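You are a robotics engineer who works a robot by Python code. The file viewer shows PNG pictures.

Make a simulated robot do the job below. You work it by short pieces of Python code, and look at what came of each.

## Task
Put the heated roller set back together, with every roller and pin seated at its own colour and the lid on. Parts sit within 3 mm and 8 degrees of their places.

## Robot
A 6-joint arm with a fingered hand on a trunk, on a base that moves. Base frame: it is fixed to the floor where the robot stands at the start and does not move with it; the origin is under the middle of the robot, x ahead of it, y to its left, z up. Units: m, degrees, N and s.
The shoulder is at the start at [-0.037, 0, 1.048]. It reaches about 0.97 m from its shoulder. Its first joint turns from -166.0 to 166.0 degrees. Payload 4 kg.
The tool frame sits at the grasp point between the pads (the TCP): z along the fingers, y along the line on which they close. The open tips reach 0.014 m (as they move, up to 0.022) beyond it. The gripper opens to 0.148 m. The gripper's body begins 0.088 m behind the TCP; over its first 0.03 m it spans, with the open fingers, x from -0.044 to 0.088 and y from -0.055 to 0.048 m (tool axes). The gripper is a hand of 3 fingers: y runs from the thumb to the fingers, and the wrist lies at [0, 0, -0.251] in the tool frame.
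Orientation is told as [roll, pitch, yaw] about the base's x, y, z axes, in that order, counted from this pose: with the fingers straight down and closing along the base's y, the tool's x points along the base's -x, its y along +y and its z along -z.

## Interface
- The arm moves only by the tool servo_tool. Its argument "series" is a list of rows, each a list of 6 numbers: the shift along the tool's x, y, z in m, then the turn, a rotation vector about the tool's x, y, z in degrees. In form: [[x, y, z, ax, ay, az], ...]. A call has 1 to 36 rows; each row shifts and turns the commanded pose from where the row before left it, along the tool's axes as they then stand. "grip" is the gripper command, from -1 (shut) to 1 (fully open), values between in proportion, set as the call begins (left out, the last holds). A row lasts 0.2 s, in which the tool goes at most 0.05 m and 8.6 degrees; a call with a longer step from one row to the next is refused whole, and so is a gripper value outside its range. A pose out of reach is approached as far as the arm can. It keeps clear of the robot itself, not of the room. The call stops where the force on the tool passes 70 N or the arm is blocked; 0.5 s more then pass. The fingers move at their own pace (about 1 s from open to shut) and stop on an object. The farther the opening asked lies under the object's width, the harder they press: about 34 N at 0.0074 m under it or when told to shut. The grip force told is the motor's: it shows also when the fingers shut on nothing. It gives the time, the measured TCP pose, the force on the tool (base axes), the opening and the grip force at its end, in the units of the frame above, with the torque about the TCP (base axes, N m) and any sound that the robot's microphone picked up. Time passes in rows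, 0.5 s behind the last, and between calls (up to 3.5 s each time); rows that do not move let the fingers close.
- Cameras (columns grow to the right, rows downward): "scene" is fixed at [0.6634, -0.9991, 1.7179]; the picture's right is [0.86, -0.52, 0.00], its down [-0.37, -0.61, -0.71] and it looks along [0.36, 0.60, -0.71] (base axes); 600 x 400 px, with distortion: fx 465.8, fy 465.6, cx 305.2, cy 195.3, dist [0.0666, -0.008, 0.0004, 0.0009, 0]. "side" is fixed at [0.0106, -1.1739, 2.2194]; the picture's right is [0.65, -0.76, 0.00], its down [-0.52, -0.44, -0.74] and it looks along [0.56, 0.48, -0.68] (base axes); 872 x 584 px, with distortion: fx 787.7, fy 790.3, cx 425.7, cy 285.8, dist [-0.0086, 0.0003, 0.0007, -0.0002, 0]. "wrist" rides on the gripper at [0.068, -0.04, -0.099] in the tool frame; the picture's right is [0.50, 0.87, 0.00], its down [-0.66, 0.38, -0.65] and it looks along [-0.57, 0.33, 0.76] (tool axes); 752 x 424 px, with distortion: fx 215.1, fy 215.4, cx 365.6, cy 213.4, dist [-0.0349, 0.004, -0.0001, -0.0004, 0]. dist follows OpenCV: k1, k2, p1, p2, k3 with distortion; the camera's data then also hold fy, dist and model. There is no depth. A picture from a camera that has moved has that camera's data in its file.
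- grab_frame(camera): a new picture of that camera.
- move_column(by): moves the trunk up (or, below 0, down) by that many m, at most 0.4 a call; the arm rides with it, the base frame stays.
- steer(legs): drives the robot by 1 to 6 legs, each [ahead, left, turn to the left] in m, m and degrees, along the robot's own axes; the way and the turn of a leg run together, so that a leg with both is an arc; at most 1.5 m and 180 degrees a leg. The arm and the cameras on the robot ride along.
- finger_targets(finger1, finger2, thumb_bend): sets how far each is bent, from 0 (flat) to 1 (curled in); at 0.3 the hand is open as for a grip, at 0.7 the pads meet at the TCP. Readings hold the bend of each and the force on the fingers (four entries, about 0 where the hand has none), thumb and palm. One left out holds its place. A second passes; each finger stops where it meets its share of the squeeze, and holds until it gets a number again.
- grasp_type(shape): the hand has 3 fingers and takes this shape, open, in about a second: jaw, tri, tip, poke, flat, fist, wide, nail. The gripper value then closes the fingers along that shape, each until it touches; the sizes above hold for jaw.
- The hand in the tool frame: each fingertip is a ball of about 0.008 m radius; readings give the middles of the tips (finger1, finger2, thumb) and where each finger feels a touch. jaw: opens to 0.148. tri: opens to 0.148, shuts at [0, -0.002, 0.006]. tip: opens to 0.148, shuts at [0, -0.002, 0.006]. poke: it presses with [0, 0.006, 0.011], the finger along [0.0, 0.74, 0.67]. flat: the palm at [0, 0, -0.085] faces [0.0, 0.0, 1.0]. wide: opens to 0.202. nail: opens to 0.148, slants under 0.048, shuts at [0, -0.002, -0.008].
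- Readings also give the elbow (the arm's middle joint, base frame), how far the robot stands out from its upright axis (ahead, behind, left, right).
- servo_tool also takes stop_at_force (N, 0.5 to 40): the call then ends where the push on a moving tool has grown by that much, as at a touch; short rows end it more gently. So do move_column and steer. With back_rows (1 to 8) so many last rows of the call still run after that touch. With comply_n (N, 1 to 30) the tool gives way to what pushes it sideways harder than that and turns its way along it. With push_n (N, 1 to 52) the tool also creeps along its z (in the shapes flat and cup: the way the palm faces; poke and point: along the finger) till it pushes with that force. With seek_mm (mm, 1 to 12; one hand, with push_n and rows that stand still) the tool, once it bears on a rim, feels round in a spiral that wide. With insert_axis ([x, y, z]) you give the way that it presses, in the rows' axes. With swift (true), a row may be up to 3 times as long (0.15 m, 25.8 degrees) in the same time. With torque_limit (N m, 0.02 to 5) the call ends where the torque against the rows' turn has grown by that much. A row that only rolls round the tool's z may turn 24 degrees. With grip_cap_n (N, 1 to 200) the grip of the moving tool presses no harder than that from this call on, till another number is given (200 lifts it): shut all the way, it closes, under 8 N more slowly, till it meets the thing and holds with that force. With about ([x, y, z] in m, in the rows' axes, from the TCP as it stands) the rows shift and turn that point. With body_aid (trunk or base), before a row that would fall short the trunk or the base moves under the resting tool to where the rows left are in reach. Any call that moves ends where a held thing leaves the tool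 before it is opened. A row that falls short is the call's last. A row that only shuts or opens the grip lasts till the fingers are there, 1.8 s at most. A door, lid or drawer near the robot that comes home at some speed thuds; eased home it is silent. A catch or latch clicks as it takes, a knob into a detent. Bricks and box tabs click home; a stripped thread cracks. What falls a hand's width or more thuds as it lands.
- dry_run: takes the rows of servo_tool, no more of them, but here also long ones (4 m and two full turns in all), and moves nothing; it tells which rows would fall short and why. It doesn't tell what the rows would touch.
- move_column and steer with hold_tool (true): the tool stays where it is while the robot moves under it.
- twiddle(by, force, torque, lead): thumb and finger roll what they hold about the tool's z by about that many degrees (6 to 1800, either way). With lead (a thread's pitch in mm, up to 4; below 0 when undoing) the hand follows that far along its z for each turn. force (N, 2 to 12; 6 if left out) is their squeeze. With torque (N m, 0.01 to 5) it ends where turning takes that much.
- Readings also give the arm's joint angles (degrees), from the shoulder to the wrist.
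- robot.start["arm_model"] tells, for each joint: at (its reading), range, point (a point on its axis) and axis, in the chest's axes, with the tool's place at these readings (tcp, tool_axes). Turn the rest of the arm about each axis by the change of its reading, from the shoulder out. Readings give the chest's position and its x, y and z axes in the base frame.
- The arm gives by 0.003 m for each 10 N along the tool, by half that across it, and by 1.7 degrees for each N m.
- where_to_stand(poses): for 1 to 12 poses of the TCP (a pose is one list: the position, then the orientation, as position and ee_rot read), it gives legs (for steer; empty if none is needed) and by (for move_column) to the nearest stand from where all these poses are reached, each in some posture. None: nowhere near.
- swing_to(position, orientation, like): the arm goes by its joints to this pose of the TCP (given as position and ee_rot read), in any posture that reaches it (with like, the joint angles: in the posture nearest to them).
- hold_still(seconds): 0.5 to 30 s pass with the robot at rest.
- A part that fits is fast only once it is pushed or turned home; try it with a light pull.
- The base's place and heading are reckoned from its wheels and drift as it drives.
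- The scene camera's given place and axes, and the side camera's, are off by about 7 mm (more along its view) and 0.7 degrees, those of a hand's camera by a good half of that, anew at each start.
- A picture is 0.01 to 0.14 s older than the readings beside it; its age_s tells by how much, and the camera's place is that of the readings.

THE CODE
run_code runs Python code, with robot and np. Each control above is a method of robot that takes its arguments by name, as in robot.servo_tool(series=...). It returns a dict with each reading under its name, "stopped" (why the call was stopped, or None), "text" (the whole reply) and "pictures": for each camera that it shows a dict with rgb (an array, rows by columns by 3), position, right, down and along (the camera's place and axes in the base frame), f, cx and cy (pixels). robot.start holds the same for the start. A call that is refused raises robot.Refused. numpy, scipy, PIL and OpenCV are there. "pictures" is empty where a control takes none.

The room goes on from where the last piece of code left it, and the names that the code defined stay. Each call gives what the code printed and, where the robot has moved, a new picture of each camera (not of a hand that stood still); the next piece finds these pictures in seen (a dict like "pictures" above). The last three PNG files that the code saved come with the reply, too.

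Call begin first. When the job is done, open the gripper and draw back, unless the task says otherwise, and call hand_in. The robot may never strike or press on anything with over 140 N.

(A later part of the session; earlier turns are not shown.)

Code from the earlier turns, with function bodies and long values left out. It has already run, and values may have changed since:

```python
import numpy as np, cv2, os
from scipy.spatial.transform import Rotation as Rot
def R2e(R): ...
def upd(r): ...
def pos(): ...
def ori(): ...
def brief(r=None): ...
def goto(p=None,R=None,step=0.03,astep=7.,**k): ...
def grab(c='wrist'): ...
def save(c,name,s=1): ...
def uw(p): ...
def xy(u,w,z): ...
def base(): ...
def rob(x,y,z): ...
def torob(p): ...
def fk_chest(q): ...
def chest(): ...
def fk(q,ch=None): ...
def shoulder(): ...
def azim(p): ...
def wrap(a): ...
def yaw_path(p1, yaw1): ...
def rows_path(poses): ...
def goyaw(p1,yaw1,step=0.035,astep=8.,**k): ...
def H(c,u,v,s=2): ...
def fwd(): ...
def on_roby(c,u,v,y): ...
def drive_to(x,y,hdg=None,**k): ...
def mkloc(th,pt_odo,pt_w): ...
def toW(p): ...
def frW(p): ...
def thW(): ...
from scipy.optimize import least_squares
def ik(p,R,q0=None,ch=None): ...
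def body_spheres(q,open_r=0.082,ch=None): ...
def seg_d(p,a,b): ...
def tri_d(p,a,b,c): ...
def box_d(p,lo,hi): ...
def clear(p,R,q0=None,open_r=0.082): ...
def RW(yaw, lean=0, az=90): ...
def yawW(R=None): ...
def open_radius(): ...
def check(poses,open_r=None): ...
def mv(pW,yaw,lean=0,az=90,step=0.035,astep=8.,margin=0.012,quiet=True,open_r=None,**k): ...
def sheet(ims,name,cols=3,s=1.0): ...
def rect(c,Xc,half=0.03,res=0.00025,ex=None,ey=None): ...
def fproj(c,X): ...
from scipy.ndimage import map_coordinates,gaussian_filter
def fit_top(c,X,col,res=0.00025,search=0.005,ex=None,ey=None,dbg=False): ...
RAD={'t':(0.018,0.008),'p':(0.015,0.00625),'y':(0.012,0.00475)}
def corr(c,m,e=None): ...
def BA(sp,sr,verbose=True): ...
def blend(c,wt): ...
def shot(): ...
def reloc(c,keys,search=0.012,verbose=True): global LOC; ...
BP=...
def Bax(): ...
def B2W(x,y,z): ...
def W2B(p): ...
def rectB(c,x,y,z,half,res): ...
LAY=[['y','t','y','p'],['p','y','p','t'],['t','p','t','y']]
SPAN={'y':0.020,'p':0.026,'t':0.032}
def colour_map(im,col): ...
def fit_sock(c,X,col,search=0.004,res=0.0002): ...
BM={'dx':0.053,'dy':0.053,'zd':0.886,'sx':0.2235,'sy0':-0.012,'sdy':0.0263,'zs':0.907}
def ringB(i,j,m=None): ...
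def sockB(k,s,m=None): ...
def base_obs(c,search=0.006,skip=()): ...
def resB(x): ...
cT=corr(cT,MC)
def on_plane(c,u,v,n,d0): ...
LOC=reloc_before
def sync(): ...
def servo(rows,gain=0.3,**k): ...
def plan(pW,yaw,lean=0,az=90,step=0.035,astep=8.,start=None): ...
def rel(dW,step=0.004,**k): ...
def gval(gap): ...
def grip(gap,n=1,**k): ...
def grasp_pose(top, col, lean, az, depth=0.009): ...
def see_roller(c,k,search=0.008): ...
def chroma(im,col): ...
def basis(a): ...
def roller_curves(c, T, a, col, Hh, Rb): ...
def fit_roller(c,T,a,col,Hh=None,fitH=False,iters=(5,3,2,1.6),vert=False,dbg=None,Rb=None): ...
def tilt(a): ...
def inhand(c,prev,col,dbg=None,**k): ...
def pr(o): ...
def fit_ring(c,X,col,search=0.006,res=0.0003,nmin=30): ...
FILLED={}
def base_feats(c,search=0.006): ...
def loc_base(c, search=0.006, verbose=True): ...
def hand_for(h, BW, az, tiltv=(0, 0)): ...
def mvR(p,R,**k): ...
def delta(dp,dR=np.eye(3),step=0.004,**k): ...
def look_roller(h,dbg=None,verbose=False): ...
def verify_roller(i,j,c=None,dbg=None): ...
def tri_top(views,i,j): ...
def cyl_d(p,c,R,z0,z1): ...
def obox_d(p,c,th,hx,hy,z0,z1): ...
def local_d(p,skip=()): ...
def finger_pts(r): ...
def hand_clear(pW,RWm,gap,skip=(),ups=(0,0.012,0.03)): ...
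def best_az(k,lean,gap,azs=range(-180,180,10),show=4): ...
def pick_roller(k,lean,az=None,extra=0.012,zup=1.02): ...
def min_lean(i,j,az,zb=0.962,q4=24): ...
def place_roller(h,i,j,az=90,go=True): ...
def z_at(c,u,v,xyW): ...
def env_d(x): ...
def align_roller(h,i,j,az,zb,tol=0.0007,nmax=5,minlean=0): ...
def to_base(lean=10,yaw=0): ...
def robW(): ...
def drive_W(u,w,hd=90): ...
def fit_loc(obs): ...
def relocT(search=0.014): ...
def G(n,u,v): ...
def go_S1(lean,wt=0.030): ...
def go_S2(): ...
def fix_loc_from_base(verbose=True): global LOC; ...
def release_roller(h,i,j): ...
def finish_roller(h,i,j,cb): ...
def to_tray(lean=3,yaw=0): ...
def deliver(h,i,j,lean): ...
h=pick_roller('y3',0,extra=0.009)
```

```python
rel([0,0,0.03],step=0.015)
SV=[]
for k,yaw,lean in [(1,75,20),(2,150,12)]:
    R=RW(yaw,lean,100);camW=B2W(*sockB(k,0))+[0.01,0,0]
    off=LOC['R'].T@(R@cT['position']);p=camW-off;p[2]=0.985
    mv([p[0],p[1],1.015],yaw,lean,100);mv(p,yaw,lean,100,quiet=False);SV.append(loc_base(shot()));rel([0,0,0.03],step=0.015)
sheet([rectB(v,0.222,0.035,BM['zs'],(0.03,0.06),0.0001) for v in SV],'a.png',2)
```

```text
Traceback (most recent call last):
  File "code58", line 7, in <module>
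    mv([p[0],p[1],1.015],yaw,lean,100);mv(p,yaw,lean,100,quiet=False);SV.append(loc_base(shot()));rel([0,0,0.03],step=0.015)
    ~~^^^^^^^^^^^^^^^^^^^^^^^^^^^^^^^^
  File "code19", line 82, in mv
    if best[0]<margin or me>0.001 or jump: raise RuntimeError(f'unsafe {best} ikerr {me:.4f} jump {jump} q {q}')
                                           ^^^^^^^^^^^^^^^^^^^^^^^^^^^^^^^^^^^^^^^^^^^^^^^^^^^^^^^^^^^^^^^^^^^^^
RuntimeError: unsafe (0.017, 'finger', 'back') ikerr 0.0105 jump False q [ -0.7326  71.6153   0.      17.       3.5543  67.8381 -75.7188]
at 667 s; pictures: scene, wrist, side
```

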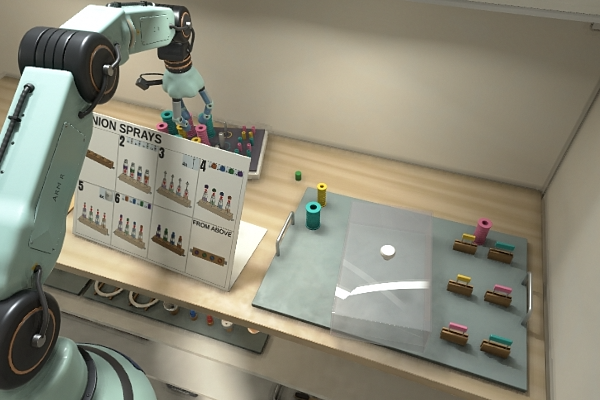

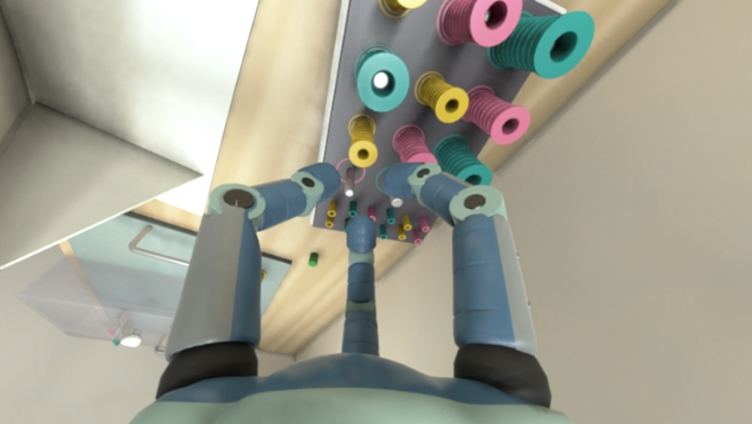

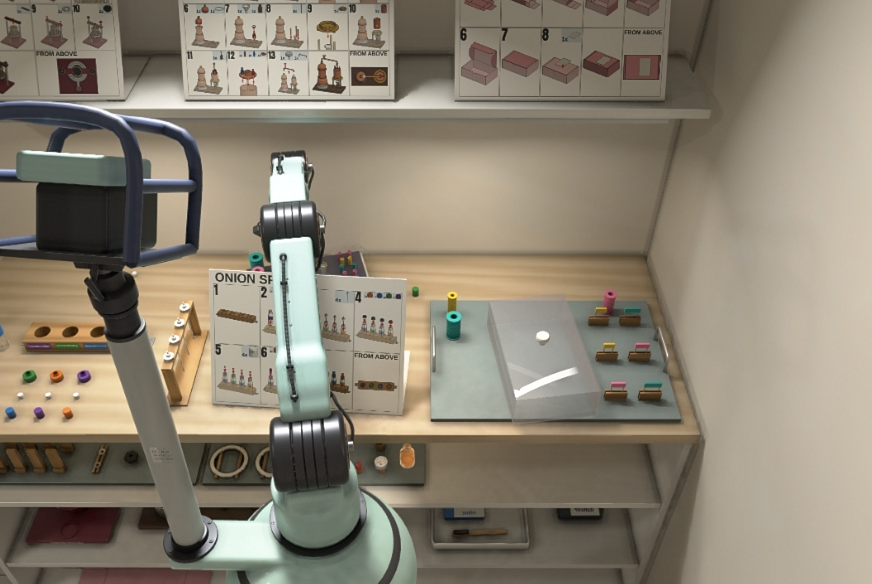

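```python
for k,yaw,lean in [(0,-25,0),(2,-25,8)]:
    R=RW(yaw,lean,90);camW=B2W(*sockB(k,0))+[0.012,0,0]
    off=LOC['R'].T@(R@cT['position']);p=camW-off;p[2]=0.935
    mv([p[0],p[1],1.0],yaw,lean,90);print(p,hand_clear(p,LOC['R'].T@R,0.031));mv(p,yaw,lean,90,quiet=False,step=0.02);SV.append(shot());rel([0,0,0.06],step=0.015)
sheet([rectB(v,0.222,0.025,BM['zs'],(0.03,0.05),0.0001) for v in SV],'a.png',2)
```

```text
[0.8116 0.7065 0.935 ] (np.float64(0.05593013512915759), ('s', 1))
clear (0.063, 'fore', 'shelf') W [0.8119 0.7063 0.9364] stop None
[0.7982 0.7707 0.935 ] (np.float64(0.04673706996839427), ('s', 1))
clear (0.043, 'fore', 'sign') W [0.7986 0.7702 0.9346] stop None
at 677 s; pictures: scene, wrist, side, a.png
```

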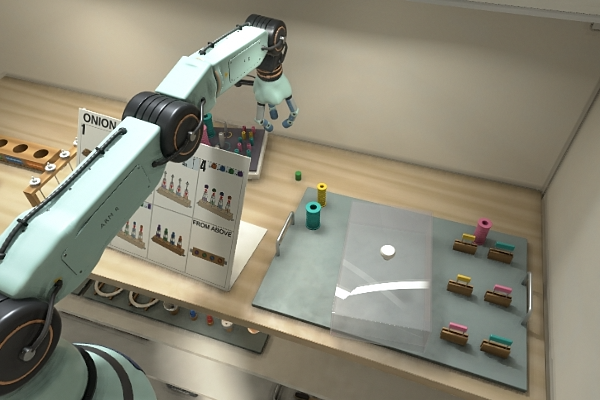

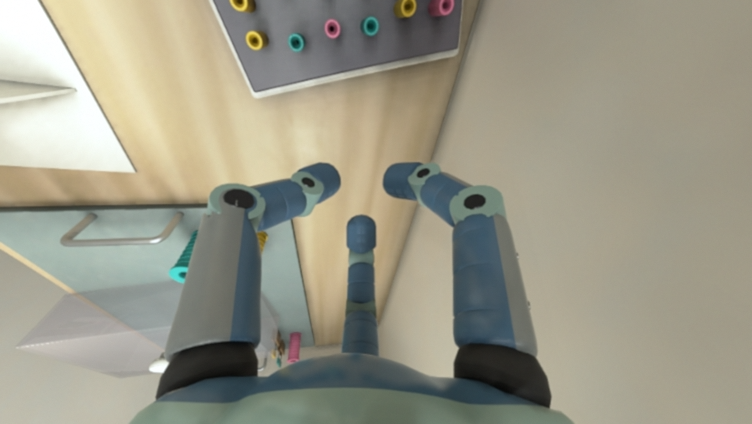

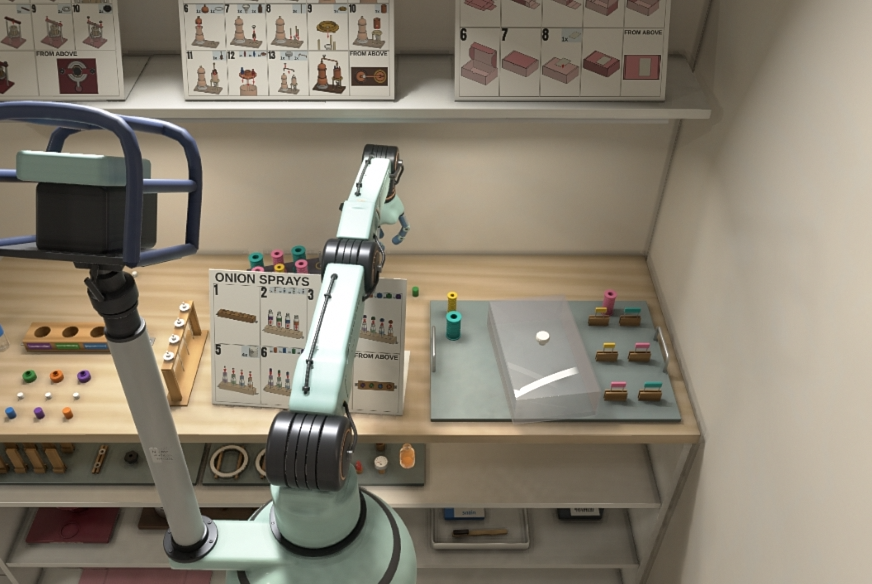

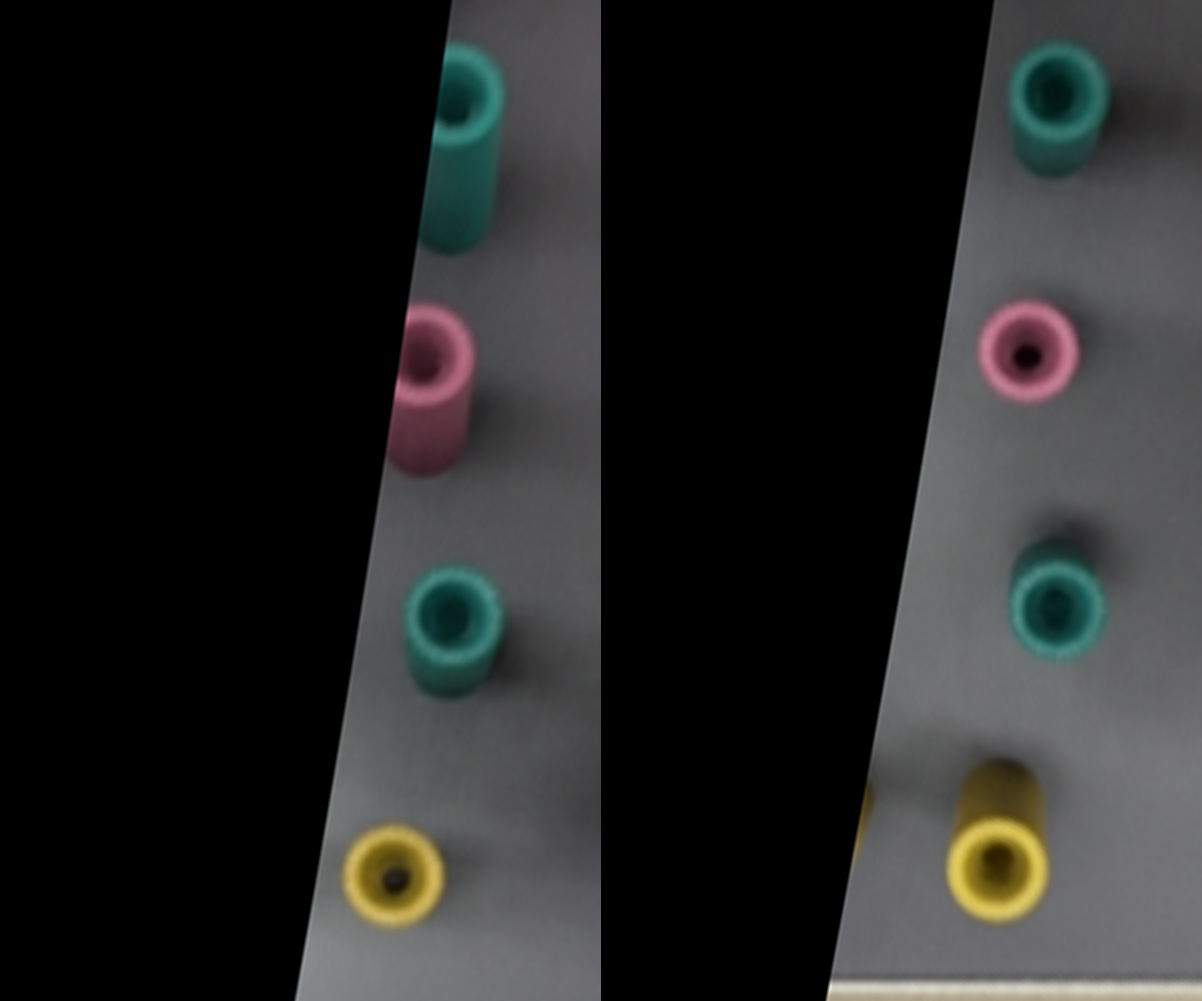

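```python
BP0={'th':BP['th'],'o':BP['o'].copy()}
def grab_post(i,j,lean,az=90,z=0.919,force=20):
    d=np.array([np.cos(np.radians(az)),np.sin(np.radians(az)),0]);t=np.radians(lean)
    g=B2W(i*BM['dx'],j*BM['dy'],z)-0.006*(d*np.sin(t)-np.array([0,0,np.cos(t)]))
    gap=2*(RAD[LAY[j][i]][1]-0.002)+0.011;grip(gap)
    R=RW(az-90,lean,az);cl=hand_clear(g,LOC['R'].T@R,gap,skip=((i,j),));print(' clearance',cl)
    assert cl[0]>0.003
    mv([g[0],g[1],0.985],az-90,lean,az);mv(g+[0,0,0.036],az-90,lean,az,step=0.015)
    cb=loc_base(shot());e=toW(cb['tp'])-g;print(' err',e*1000);rel([-e[0],-e[1],0],step=0.002)
    r=rel([0,0,-e[2]],step=0.004,stop_at_force=3)
    if r['stopped']: raise RuntimeError('stopped')
    cb=loc_base(shot());e=toW(cb['tp'])-g;print(' err',e*1000)
    grip(0,n=3,grip_cap_n=5);r=grip(0,n=2,grip_cap_n=force);print(' gap',r['finger_gap'],r['finger forces'],r['wrist_force']);return cb
mv((0.70,0.71,1.0),0,6,90);fix_loc_from_base()
cb0=grab_post(3,1,7)
p0=toW(pos());r=rel([0,-0.008,0],step=0.001,stop_at_force=14);brief();print((toW(pos())-p0)*1000)
r=upd(robot.hold_still(seconds=0.6));print(LOC['R'].T@np.array(r['mean force']))
cb1=loc_base(shot(),search=0.01);save(cb1,'a.png',2)
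```

```text
base fit 11 / 11 med px 0.07 shift mm [0.6 0.6 0.3] rot [ 0.23 -0.01  0.08]
 robot [ 0.7174  0.0297 89.5352]
 clearance (np.float64(0.003324772418764988), (3, 0))
 base fit 11 / 11 med px 0.08 shift mm [-1.1 -0.7  0.3] rot [ 0.05 -0.02  0.07]
 err [ 1.3287 -0.1286 37.2103]
 base fit 10 / 10 med px 0.08 shift mm [ 0.3 -1.1 -0.7] rot [ 0.03 -0.06  0.06]
 err [-0.2366 -0.7553 -1.018 ]
 gap 0.0086 [17.5, 17.8, 0.0, 0.0, 17.6, 0.0] [0.3, 0.7, 0.2]
t 689.5 p [1.034, -0.0609, 0.9232] e [7.2, -0.1, -55.5] F [6.1, 3.8, 0.5] T [0.04, -0.05, -0.01] gap 0.0088 gf 20.0 stop None 
   q [-6.9, 63.3, 0.0, 47.1, -1.6, 58.6, 6.9] elb [0.7551, -0.295, 1.2804] base [0.4895, -0.5258, 34.0] trunk [-0.317, 0.0]
[ 1.1733 -5.5356 -0.8   ]
[0.3783 7.0541 0.2   ]
 base fit 8 / 10 med px 0.12 shift mm [ 0.6  3.6 -0.6] rot [ 0.08 -0.04  1.13]
at 690 s; pictures: scene, wrist, side, a.png
```

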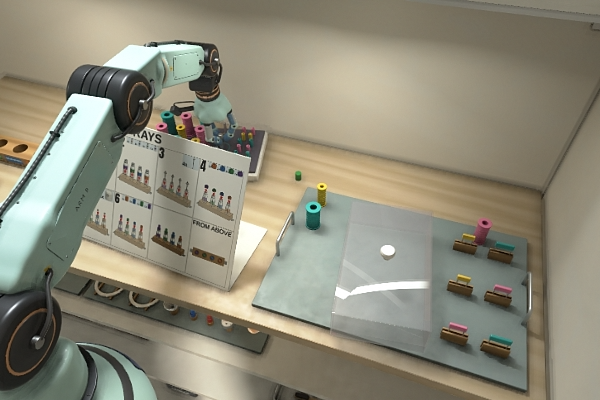

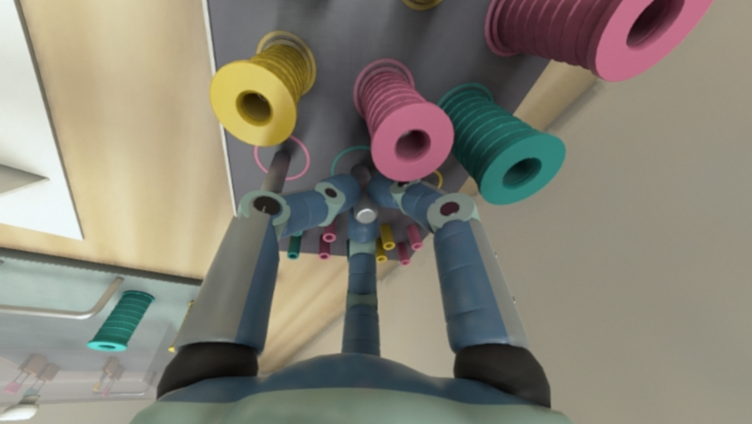

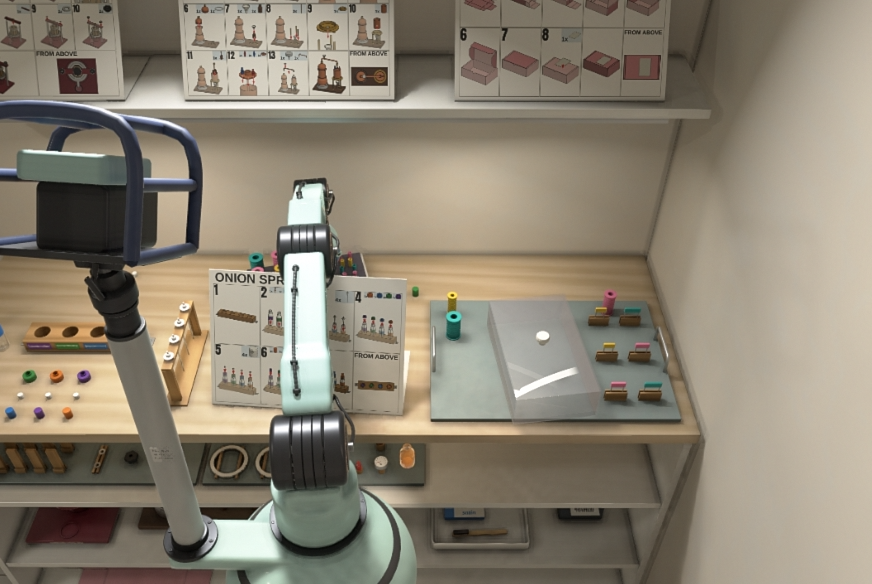

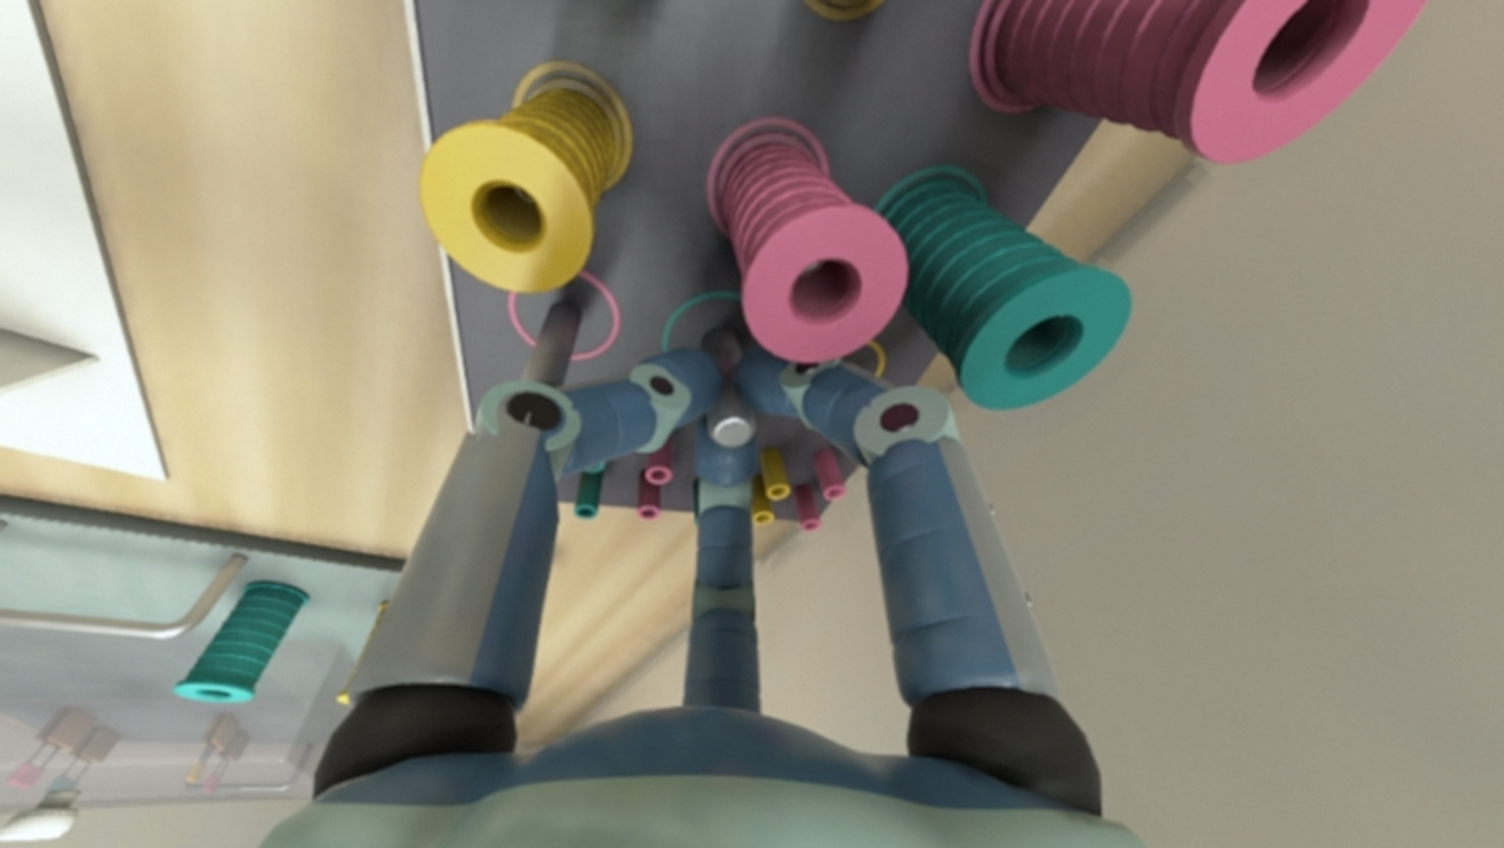

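```python
def set_base(th_,o_):
    tops={k:(None if v is None else W2B(v)) for k,v in FILLED.items()}
    BP['th']=float(th_);BP['o']=np.array(o_[:2],float)
    for k,v in tops.items(): FILLED[k]=None if v is None else B2W(*v)
def track_base(search=0.008,c=None):
    c=c or shot()
    for it in range(2):
        cb=loc_base(c,search=search,verbose=False)
        if cb is None or cb['nfeat']<4: raise RuntimeError('base lost')
        dRf=Rot.from_rotvec(np.radians(cb['drot'])).as_matrix();refB=(0.159,0.053,0.92)
        ref=toW(c['position']+dRf.T@(frW(B2W(*refB))-cb['position']));th_=BP['th']-np.radians(cb['drot'][2])
        set_base(th_,ref[:2]-refB[0]*np.array([np.cos(th_),np.sin(th_)])-refB[1]*np.array([-np.sin(th_),np.cos(th_)]))
    t0=BP0['th'];c0=BP0['o']+0.119*np.array([np.cos(t0),np.sin(t0)])+0.053*np.array([-np.sin(t0),np.cos(t0)])
    print('  base angle',round(np.degrees(BP['th']),2),'centre moved mm',((B2W(0.119,0.053,0)[:2]-c0)*1000).round(1),'nf',cb['nfeat'],'k5 dist',round(float(np.linalg.norm((B2W(*sockB(5,0))-toW(shoulder()))[:2])),3))
def slide(dW,dth):
    pv=B2W(0.159,0.053,0)[:2]+np.array(dW[:2])
    r=delta(LOC['R']@np.array([dW[0],dW[1],0.]),Rot.from_euler('z',dth,degrees=True).as_matrix(),step=0.002,stop_at_force=16,gain=0)
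    th_=BP['th']+np.radians(dth);set_base(th_,pv-0.159*np.array([np.cos(th_),np.sin(th_)])-0.053*np.array([-np.sin(th_),np.cos(th_)]))
    print(' F',(LOC['R'].T@np.array(r['wrist_force'])).round(1),r['stopped'],end='');track_base();return r
track_base(c=cb1 if False else None)
PATH=[]
for n in range(6):
    d=[0.0010,-0.0073];r=slide(d,-1.7);PATH.append(d)
    if r['stopped']: break
```

```text
base angle 13.8 centre moved mm [-0.7 -2.9] nf 8 k5 dist 0.799
 F [-0.7  6.7  0.1] None  base angle 12.31 centre moved mm [ 0. -9.] nf 8 k5 dist 0.791
 F [ 0.2  7.2 -0.1] None  base angle 10.73 centre moved mm [  1.8 -16.4] nf 9 k5 dist 0.78
 F [ 1.9  8.8 -0.4] None  base angle 9.34 centre moved mm [  1.1 -21.1] nf 9 k5 dist 0.774
 F [ 1.   9.2 -0.2] None  base angle 8.15 centre moved mm [  2.3 -25.8] nf 9 k5 dist 0.767
 F [0.8 8.4 0.4] None  base angle 5.91 centre moved mm [  3.2 -34.9] nf 8 k5 dist 0.754
 F [-1.5  6.6 -0.2] None  base angle 4.51 centre moved mm [  5.9 -39.7] nf 7 k5 dist 0.747
at 698 s; pictures: scene, wrist, side
```

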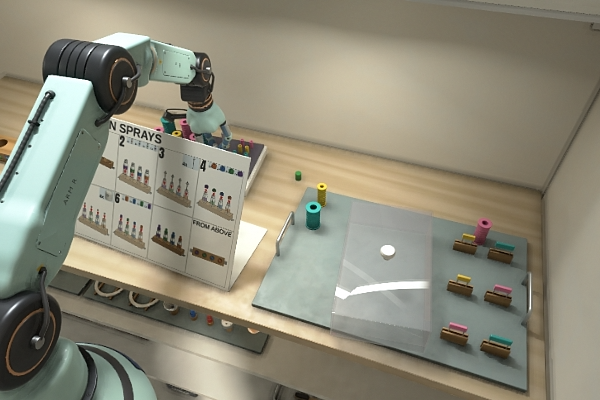

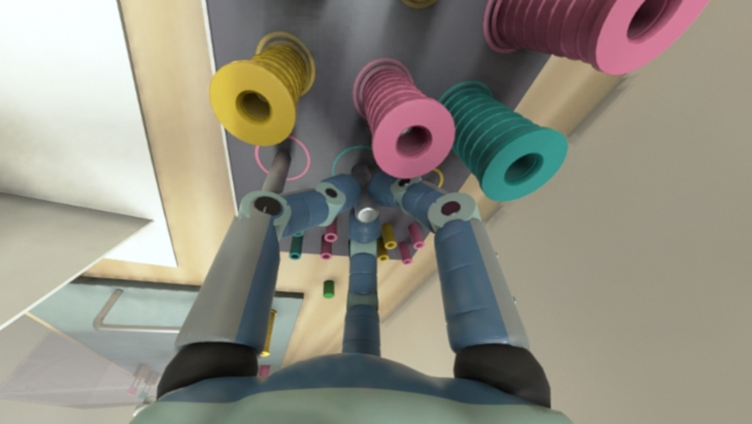

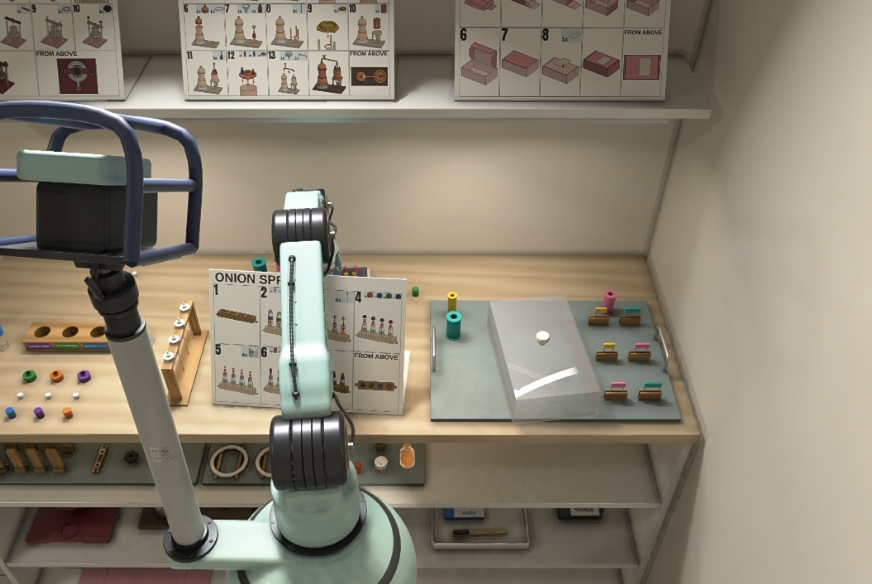

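```python
for n in range(2):
    d=[0.0005,-0.0073];r=slide(d,-1.6);PATH.append(d)
    if r['stopped']: break
r=rel([0,0.0015,0],step=0.001,gain=0);print(LOC['R'].T@np.array(r['wrist_force']))
grip(0.020,n=2);sync();rel([0,0,0.07],step=0.006,stop_at_force=3);track_base()
mv((0.66,0.68,1.02),60,0,90);track_base();c=shot();save(c,'a.png',2)
print('corners',[B2W(x,y,0)[:2].round(3) for x,y in[(-0.032,-0.04),(0.27,-0.04),(0.27,0.146),(-0.032,0.146)]])
```

```text
F [1.1 8.7 0.9] None  base angle 3.22 centre moved mm [  7.1 -45.6] nf 7 k5 dist 0.739
 F [3.1 8.9 0.6] None  base angle 1.74 centre moved mm [  5.7 -51.6] nf 6 k5 dist 0.73
[0.3658 6.5411 2.    ]
  base angle 1.73 centre moved mm [  6.5 -52.3] nf 8 k5 dist 0.73
  base angle 1.89 centre moved mm [  5.4 -51.7] nf 15 k5 dist 0.73
corners [array([0.461, 0.589]), array([0.763, 0.599]), array([0.757, 0.785]), array([0.455, 0.775])]
at 709 s; pictures: scene, wrist, side, a.png
```

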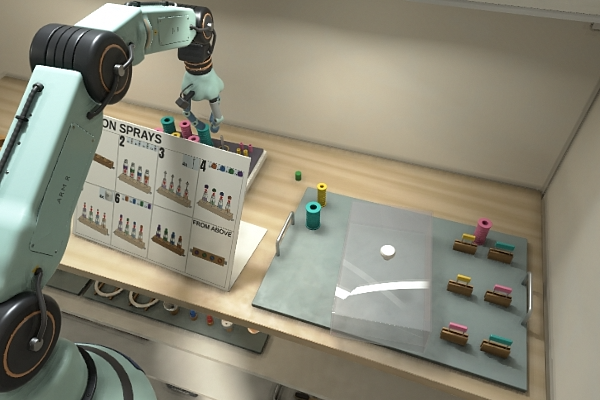

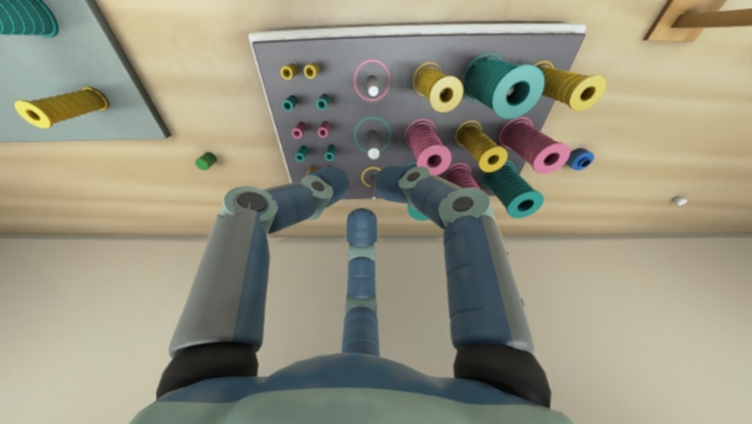

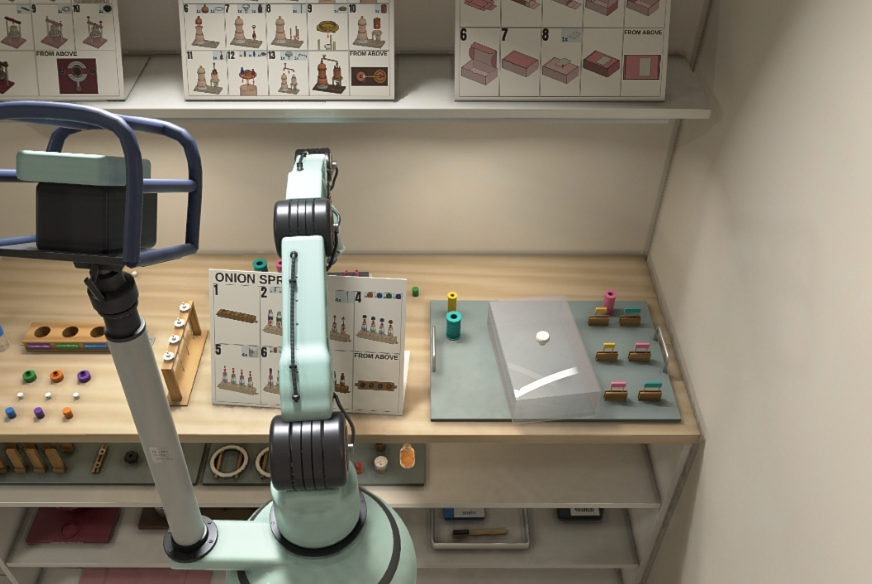

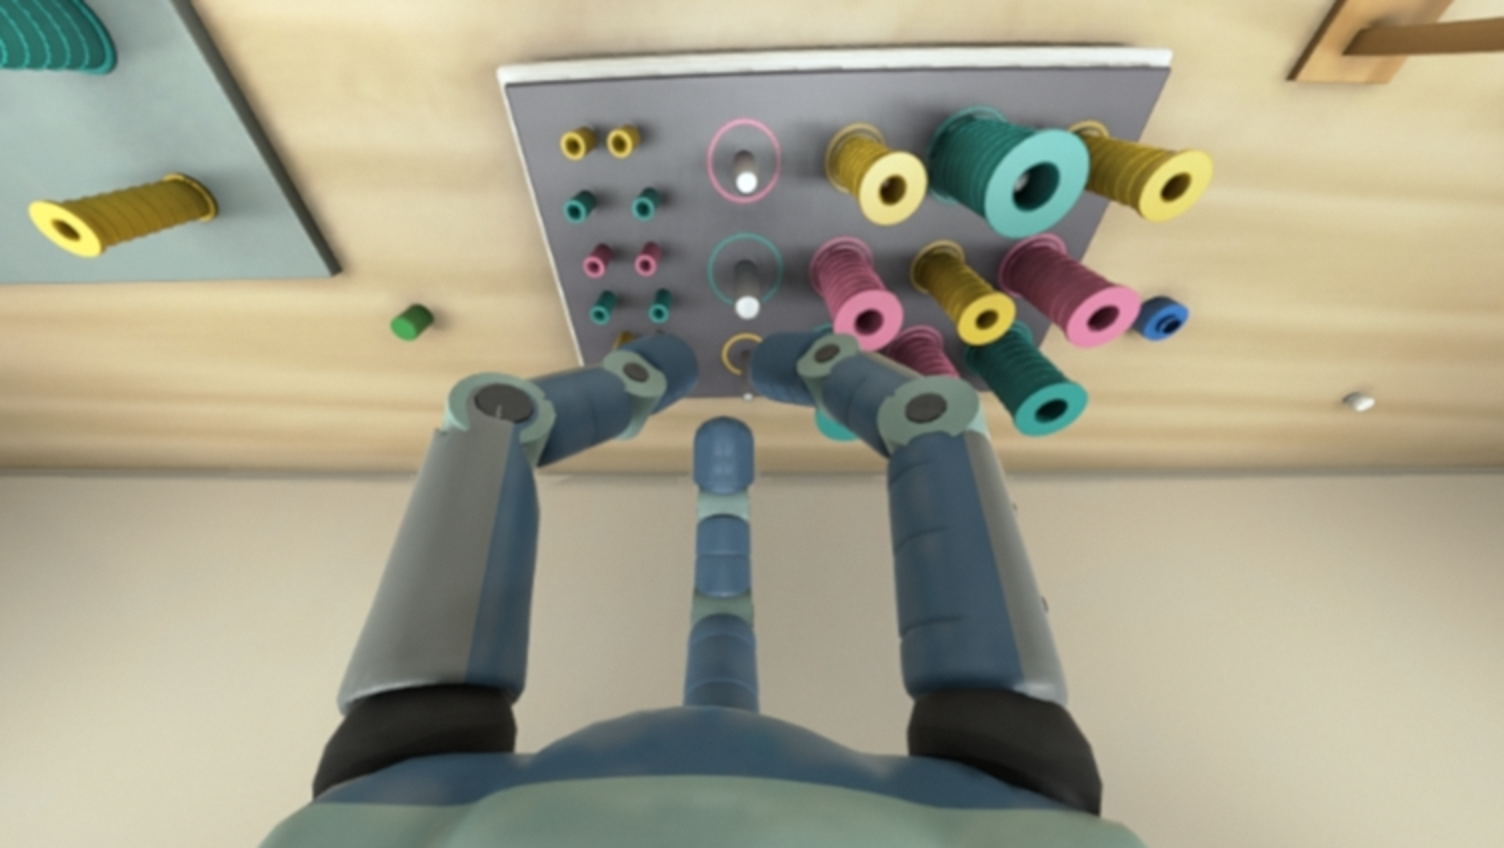

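```python
def go_S2():
    mv((1.03,0.55,1.04),0);mv((robW()[0]+0.25,0.38,1.10),0)
    drive_W(1.10,0.0);mv((1.17,0.45,1.08),60);return relocT()
to_tray();go_S2();grip(0.05)
PV=[]
for pW,yaw in [((1.3134,0.385,0.975),0),((1.3134,0.385,0.965),60),((1.3134,0.37,0.96),-120),((1.35,0.40,0.97),120)]:
    mv([pW[0],pW[1],0.99],yaw);print(hand_clear(pW,LOC['R'].T@RW(yaw),0.05));mv(pW,yaw);PV.append(shot());rel([0,0,0.025],step=0.015)
ims=[]
for v in PV:
    u,w_=fproj(v,frW([1.3134,0.385,0.895]))[0].astype(int);ims.append(v['rgb'][max(0,w_-55):w_+55,max(0,u-55):u+55])
sheet(ims,'a.png',2,6)
```

```text
drive: None [-3.7658 -6.2834 -1.07  ]
 drove to [ 1.0826 -0.002  90.3352] None 
reloc failed 0
(np.float64(0.029384201544895558), 'lid')
(np.float64(0.01911772649532211), 'lid')
(np.float64(0.017995094574816108), 'lid')
(np.float64(0.04185856294842941), 'T2')
at 748 s; pictures: scene, wrist, side, a.png
```

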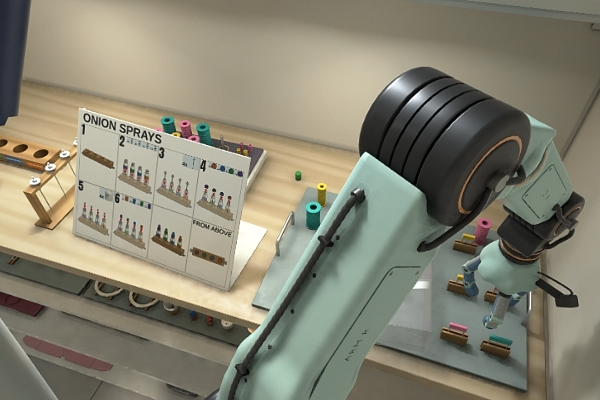

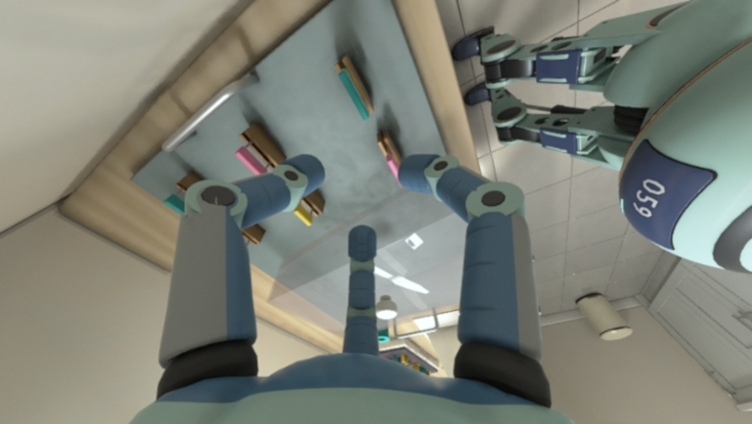

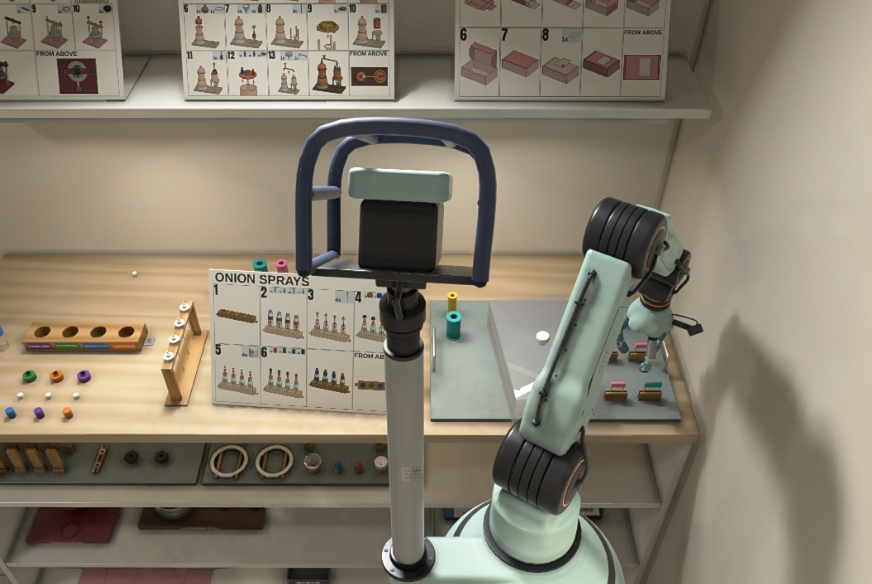

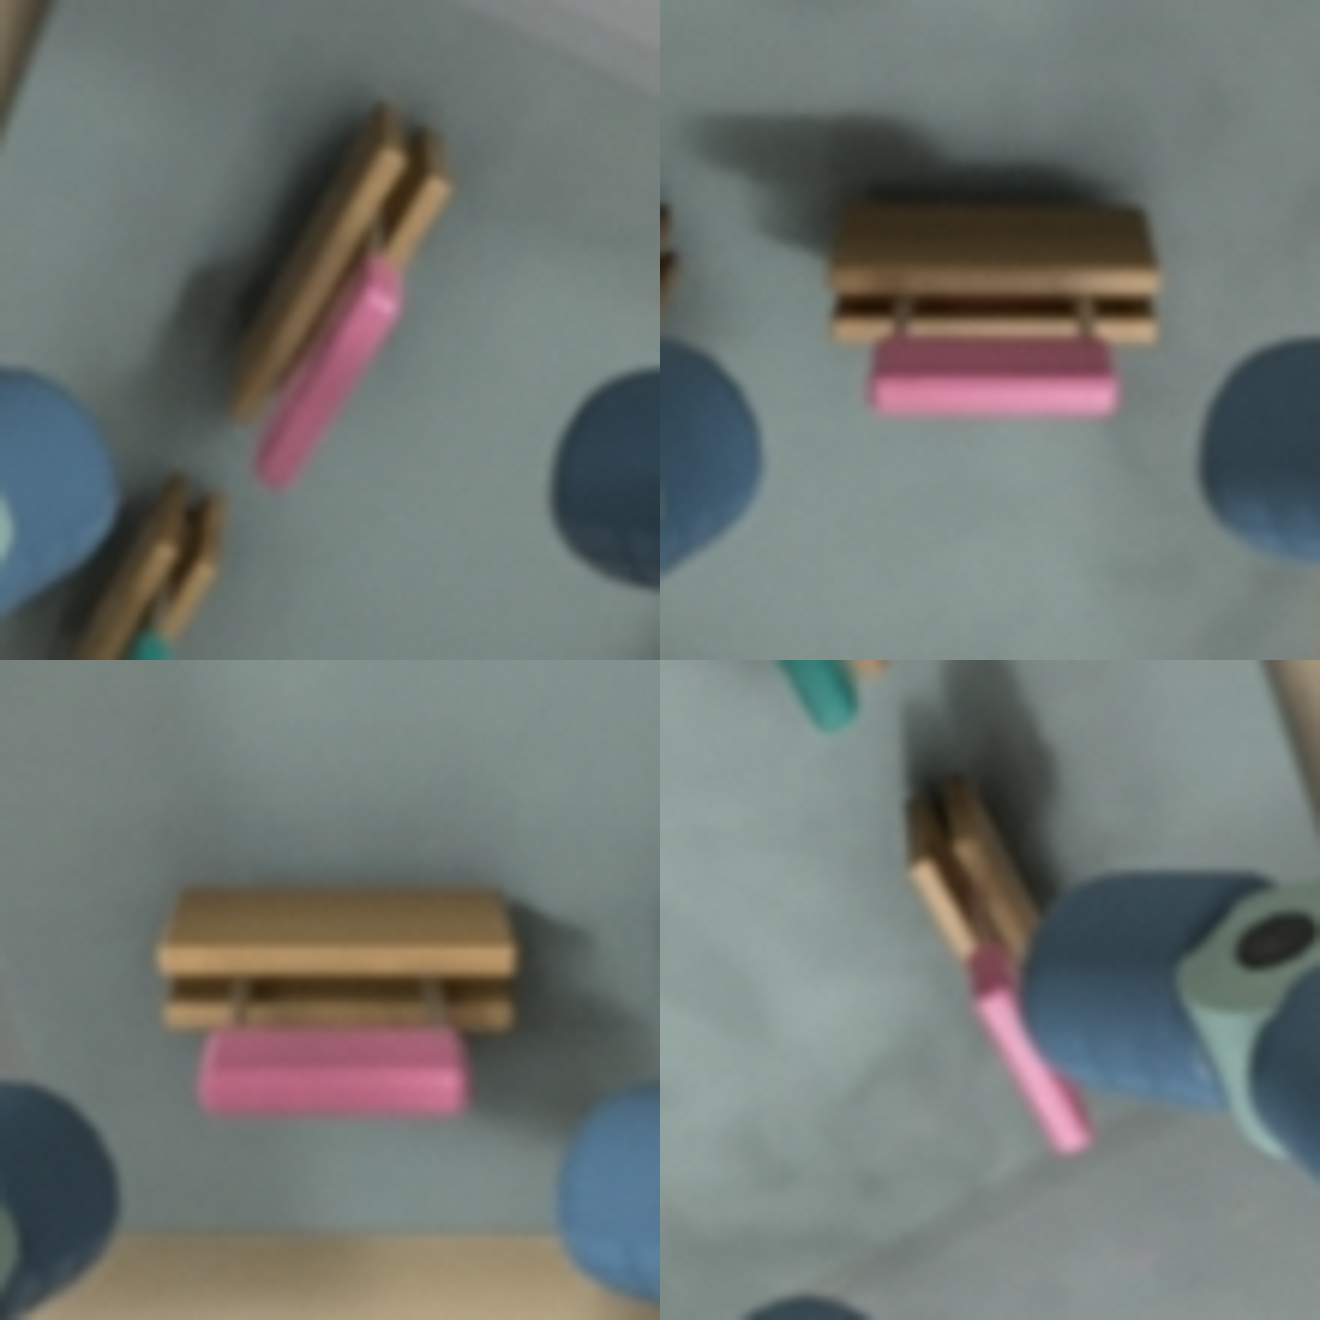

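```python
from scipy.spatial import ConvexHull
PD={'ex':0.007,'T':0.006,'Hb':0.012,'rho':0.0013,'Hp':0.053}
SG=np.array([[a,b,c_] for a in(-1,1) for b in(-1,1) for c_ in(-1,1)],float)
def bar_corners(Pc,Rp,col,D=None):
    # Pc: centre of the grip bar, Rp columns: along, across, up
    D=D or PD;hs=np.array([(SPAN[col]+D['ex'])/2,D['T']/2,D['Hb']/2])-D['rho'];return Pc+(SG*hs)@Rp.T
def bar_samples(c,Pc,Rp,col,D=None):
    K=bar_corners(Pc,Rp,col,D);uv=fproj(c,K);hv=ConvexHull(uv).vertices;out=[]
    for a,b in zip(hv,np.roll(hv,-1)):
        L=np.linalg.norm(uv[b]-uv[a]);n=max(2,int(L/1.0));d=(uv[b]-uv[a])/L;nn=np.array([d[1],-d[0]])
        if nn@(uv[a]-uv.mean(0))<0: nn=-nn
        for t in (np.arange(n)+0.5)/n: out.append((a,b,t,nn))
    return out
def bar_pred(c,Pc,Rp,col,S_,D=None):
    D=D or PD;K=bar_corners(Pc,Rp,col,D);A=np.array([s[0] for s in S_]);B=np.array([s[1] for s in S_]);t=np.array([s[2] for s in S_])[:,None];N=np.array([s[3] for s in S_])
    X=K[A]*(1-t)+K[B]*t;dep=(X-c['position'])@c['along'];return fproj(c,X)+N*(D['rho']*c['f']/dep)[:,None]
def bar_meas(c,Pc,Rp,col,rng,D=None):
    im=c['rgb'].astype(np.float32);key='_ch'+col
    if key not in c:
        R_,G_,B_=im[...,0],im[...,1],im[...,2]
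        ch={'p':(R_-G_)+0.8*np.minimum(B_-G_,0)*1.6,'t':(G_-R_)+1.5*np.minimum(G_-B_,0),'y':np.minimum(R_,G_)-B_}[col];c[key]=(ch,ch/(im.mean(2)+20))
    ch,nch=c[key];S_=bar_samples(c,Pc,Rp,col,D);uv=bar_pred(c,Pc,Rp,col,S_,D);N=np.array([s[3] for s in S_])
    ts=np.arange(-rng-1.5,rng+1.51,0.125);px=uv[:,:1]+N[:,:1]*ts;py=uv[:,1:]+N[:,1:]*ts
    samp=lambda I:map_coordinates(I,[py,px],order=3,mode='nearest',prefilter=False)
    g=-np.gradient(samp(ch),axis=1);nc=samp(nch);bl=samp(im[...,2]-im[...,0]);gb=samp(im[...,2]-im[...,1]);keep=[];M=[]
    thr={'t':0.3,'p':0.2,'y':0.5}[col]
    for i in range(len(S_)):
        m=12+g[i,12:-12].argmax()
        if m in(12,len(ts)-13) or g[i,m]<0.6 or nc[i,m-12]<thr*0.8 or nc[i,m+12]>0.65*nc[i,m-12]: continue
        if bl[i,m+12]>9 and gb[i,m+12]>7: continue   # a blue finger next to the edge
        w=np.maximum(g[i,m-12:m+13]-0.7*g[i,m],0);keep.append(S_[i]);M.append(uv[i]+N[i]*(w*ts[m-12:m+13]).sum()/w.sum())
    return keep,np.array(M).reshape(-1,2)
def fit_bar(views,Pc,Rp,col,sig_p=(0.005,0.005,0.005),sig_r=(5,5,5),dims=False,rngs=(6,4,2.5,1.6),dbg=None,shift=False):
    P0,R0_=np.array(Pc,float),np.array(Rp,float);x=np.zeros(9+3*len(views));dk=['ex','T','Hb']
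    def un(x):
        D=dict(PD)
        if dims:
            for i,k in enumerate(dk): D[k]=PD[k]+x[6+i]
        return P0+R0_@x[:3],R0_@Rot.from_rotvec(x[3:6]).as_matrix(),D
    for rng in rngs:
        P_,R_,D=un(x);ms=[bar_meas(v,P_+x[9+3*n:12+3*n],R_,col,rng,D) for n,v in enumerate(views)]
        def res(x):
            P_,R_,D=un(x);r=[((bar_pred(v,P_+x[9+3*n:12+3*n],R_,col,S_,D)-M)*np.array([s[3] for s in S_])).sum(1) for n,(v,(S_,M)) in enumerate(zip(views,ms)) if len(S_)]
            return np.concatenate(r) if r else np.zeros(0)
        def full(x):
            r=res(x);sc_=max(0.4,rng/4);r=np.sign(r)*sc_*np.sqrt(np.log1p((r/sc_)**2))/0.5
            return np.r_[r,x[:3]/np.array(sig_p),x[3:6]/np.radians(sig_r),x[6:9]/0.003,x[9:]/(0.0004 if shift else 1e-6)]
        x=least_squares(full,x,x_scale=1e-3).x
    P_,R_,D=un(x);r=res(x)
    if dbg is not None:
        for n,(v,(S_,M)) in enumerate(zip(views,ms)):
            Pn=P_+x[9+3*n:12+3*n];cu=fproj(v,Pn-0.018*R_[:,2])[0].astype(int);x0,y0=max(0,cu[0]-50),max(0,cu[1]-55);Z=7
            I=cv2.resize(v['rgb'][y0:y0+110,x0:x0+100],None,fx=Z,fy=Z,interpolation=cv2.INTER_CUBIC);q=lambda p:tuple(((p-[x0,y0]+0.5)*Z).astype(int))
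            for p in bar_pred(v,Pn,R_,col,bar_samples(v,Pn,R_,col,D),D): cv2.circle(I,q(p),1,(255,0,0),-1)
            for p in M: cv2.circle(I,q(p),1,(255,255,255),-1)
            for s_ in(-1,1):
                for z in np.linspace(D['Hb']/2,D['Hp']-D['Hb']/2,6): cv2.circle(I,q(fproj(v,Pn+R_@[s_*SPAN[col]/2,0,-z])[0]),1,(0,255,0),-1)
            dbg.append(I)
    return {'P':P_,'R':R_,'D':D,'n':[len(m[0]) for m in ms],'inl':int((np.abs(r)<0.5).sum()),'rms':float(np.sqrt(np.median(r**2))) if len(r) else 9,'col':col}
def angW(R): return Rot.from_matrix(LOC['R'].T@R).as_rotvec(degrees=True)
D_=[];o=fit_bar(PV,frW([1.3134,0.385,0.912]),LOC['R'],'p',dims=True,dbg=D_,shift=True)
print(toW(o['P']),angW(o['R']),o['D'],o['n'],o['inl'],o['rms']);sheet(D_,'a.png',2,0.9)
```

```text
[1.3131 0.3827 0.9119] [1.707  0.4989 0.0336] {'ex': np.float64(0.0055113511388384506), 'T': np.float64(0.005713880787878347), 'Hb': np.float64(0.013965481867802325), 'rho': 0.0013, 'Hp': 0.053} [83, 91, 99, 54] 304 0.06756590956923551
at 748 s; pictures: a.png
```

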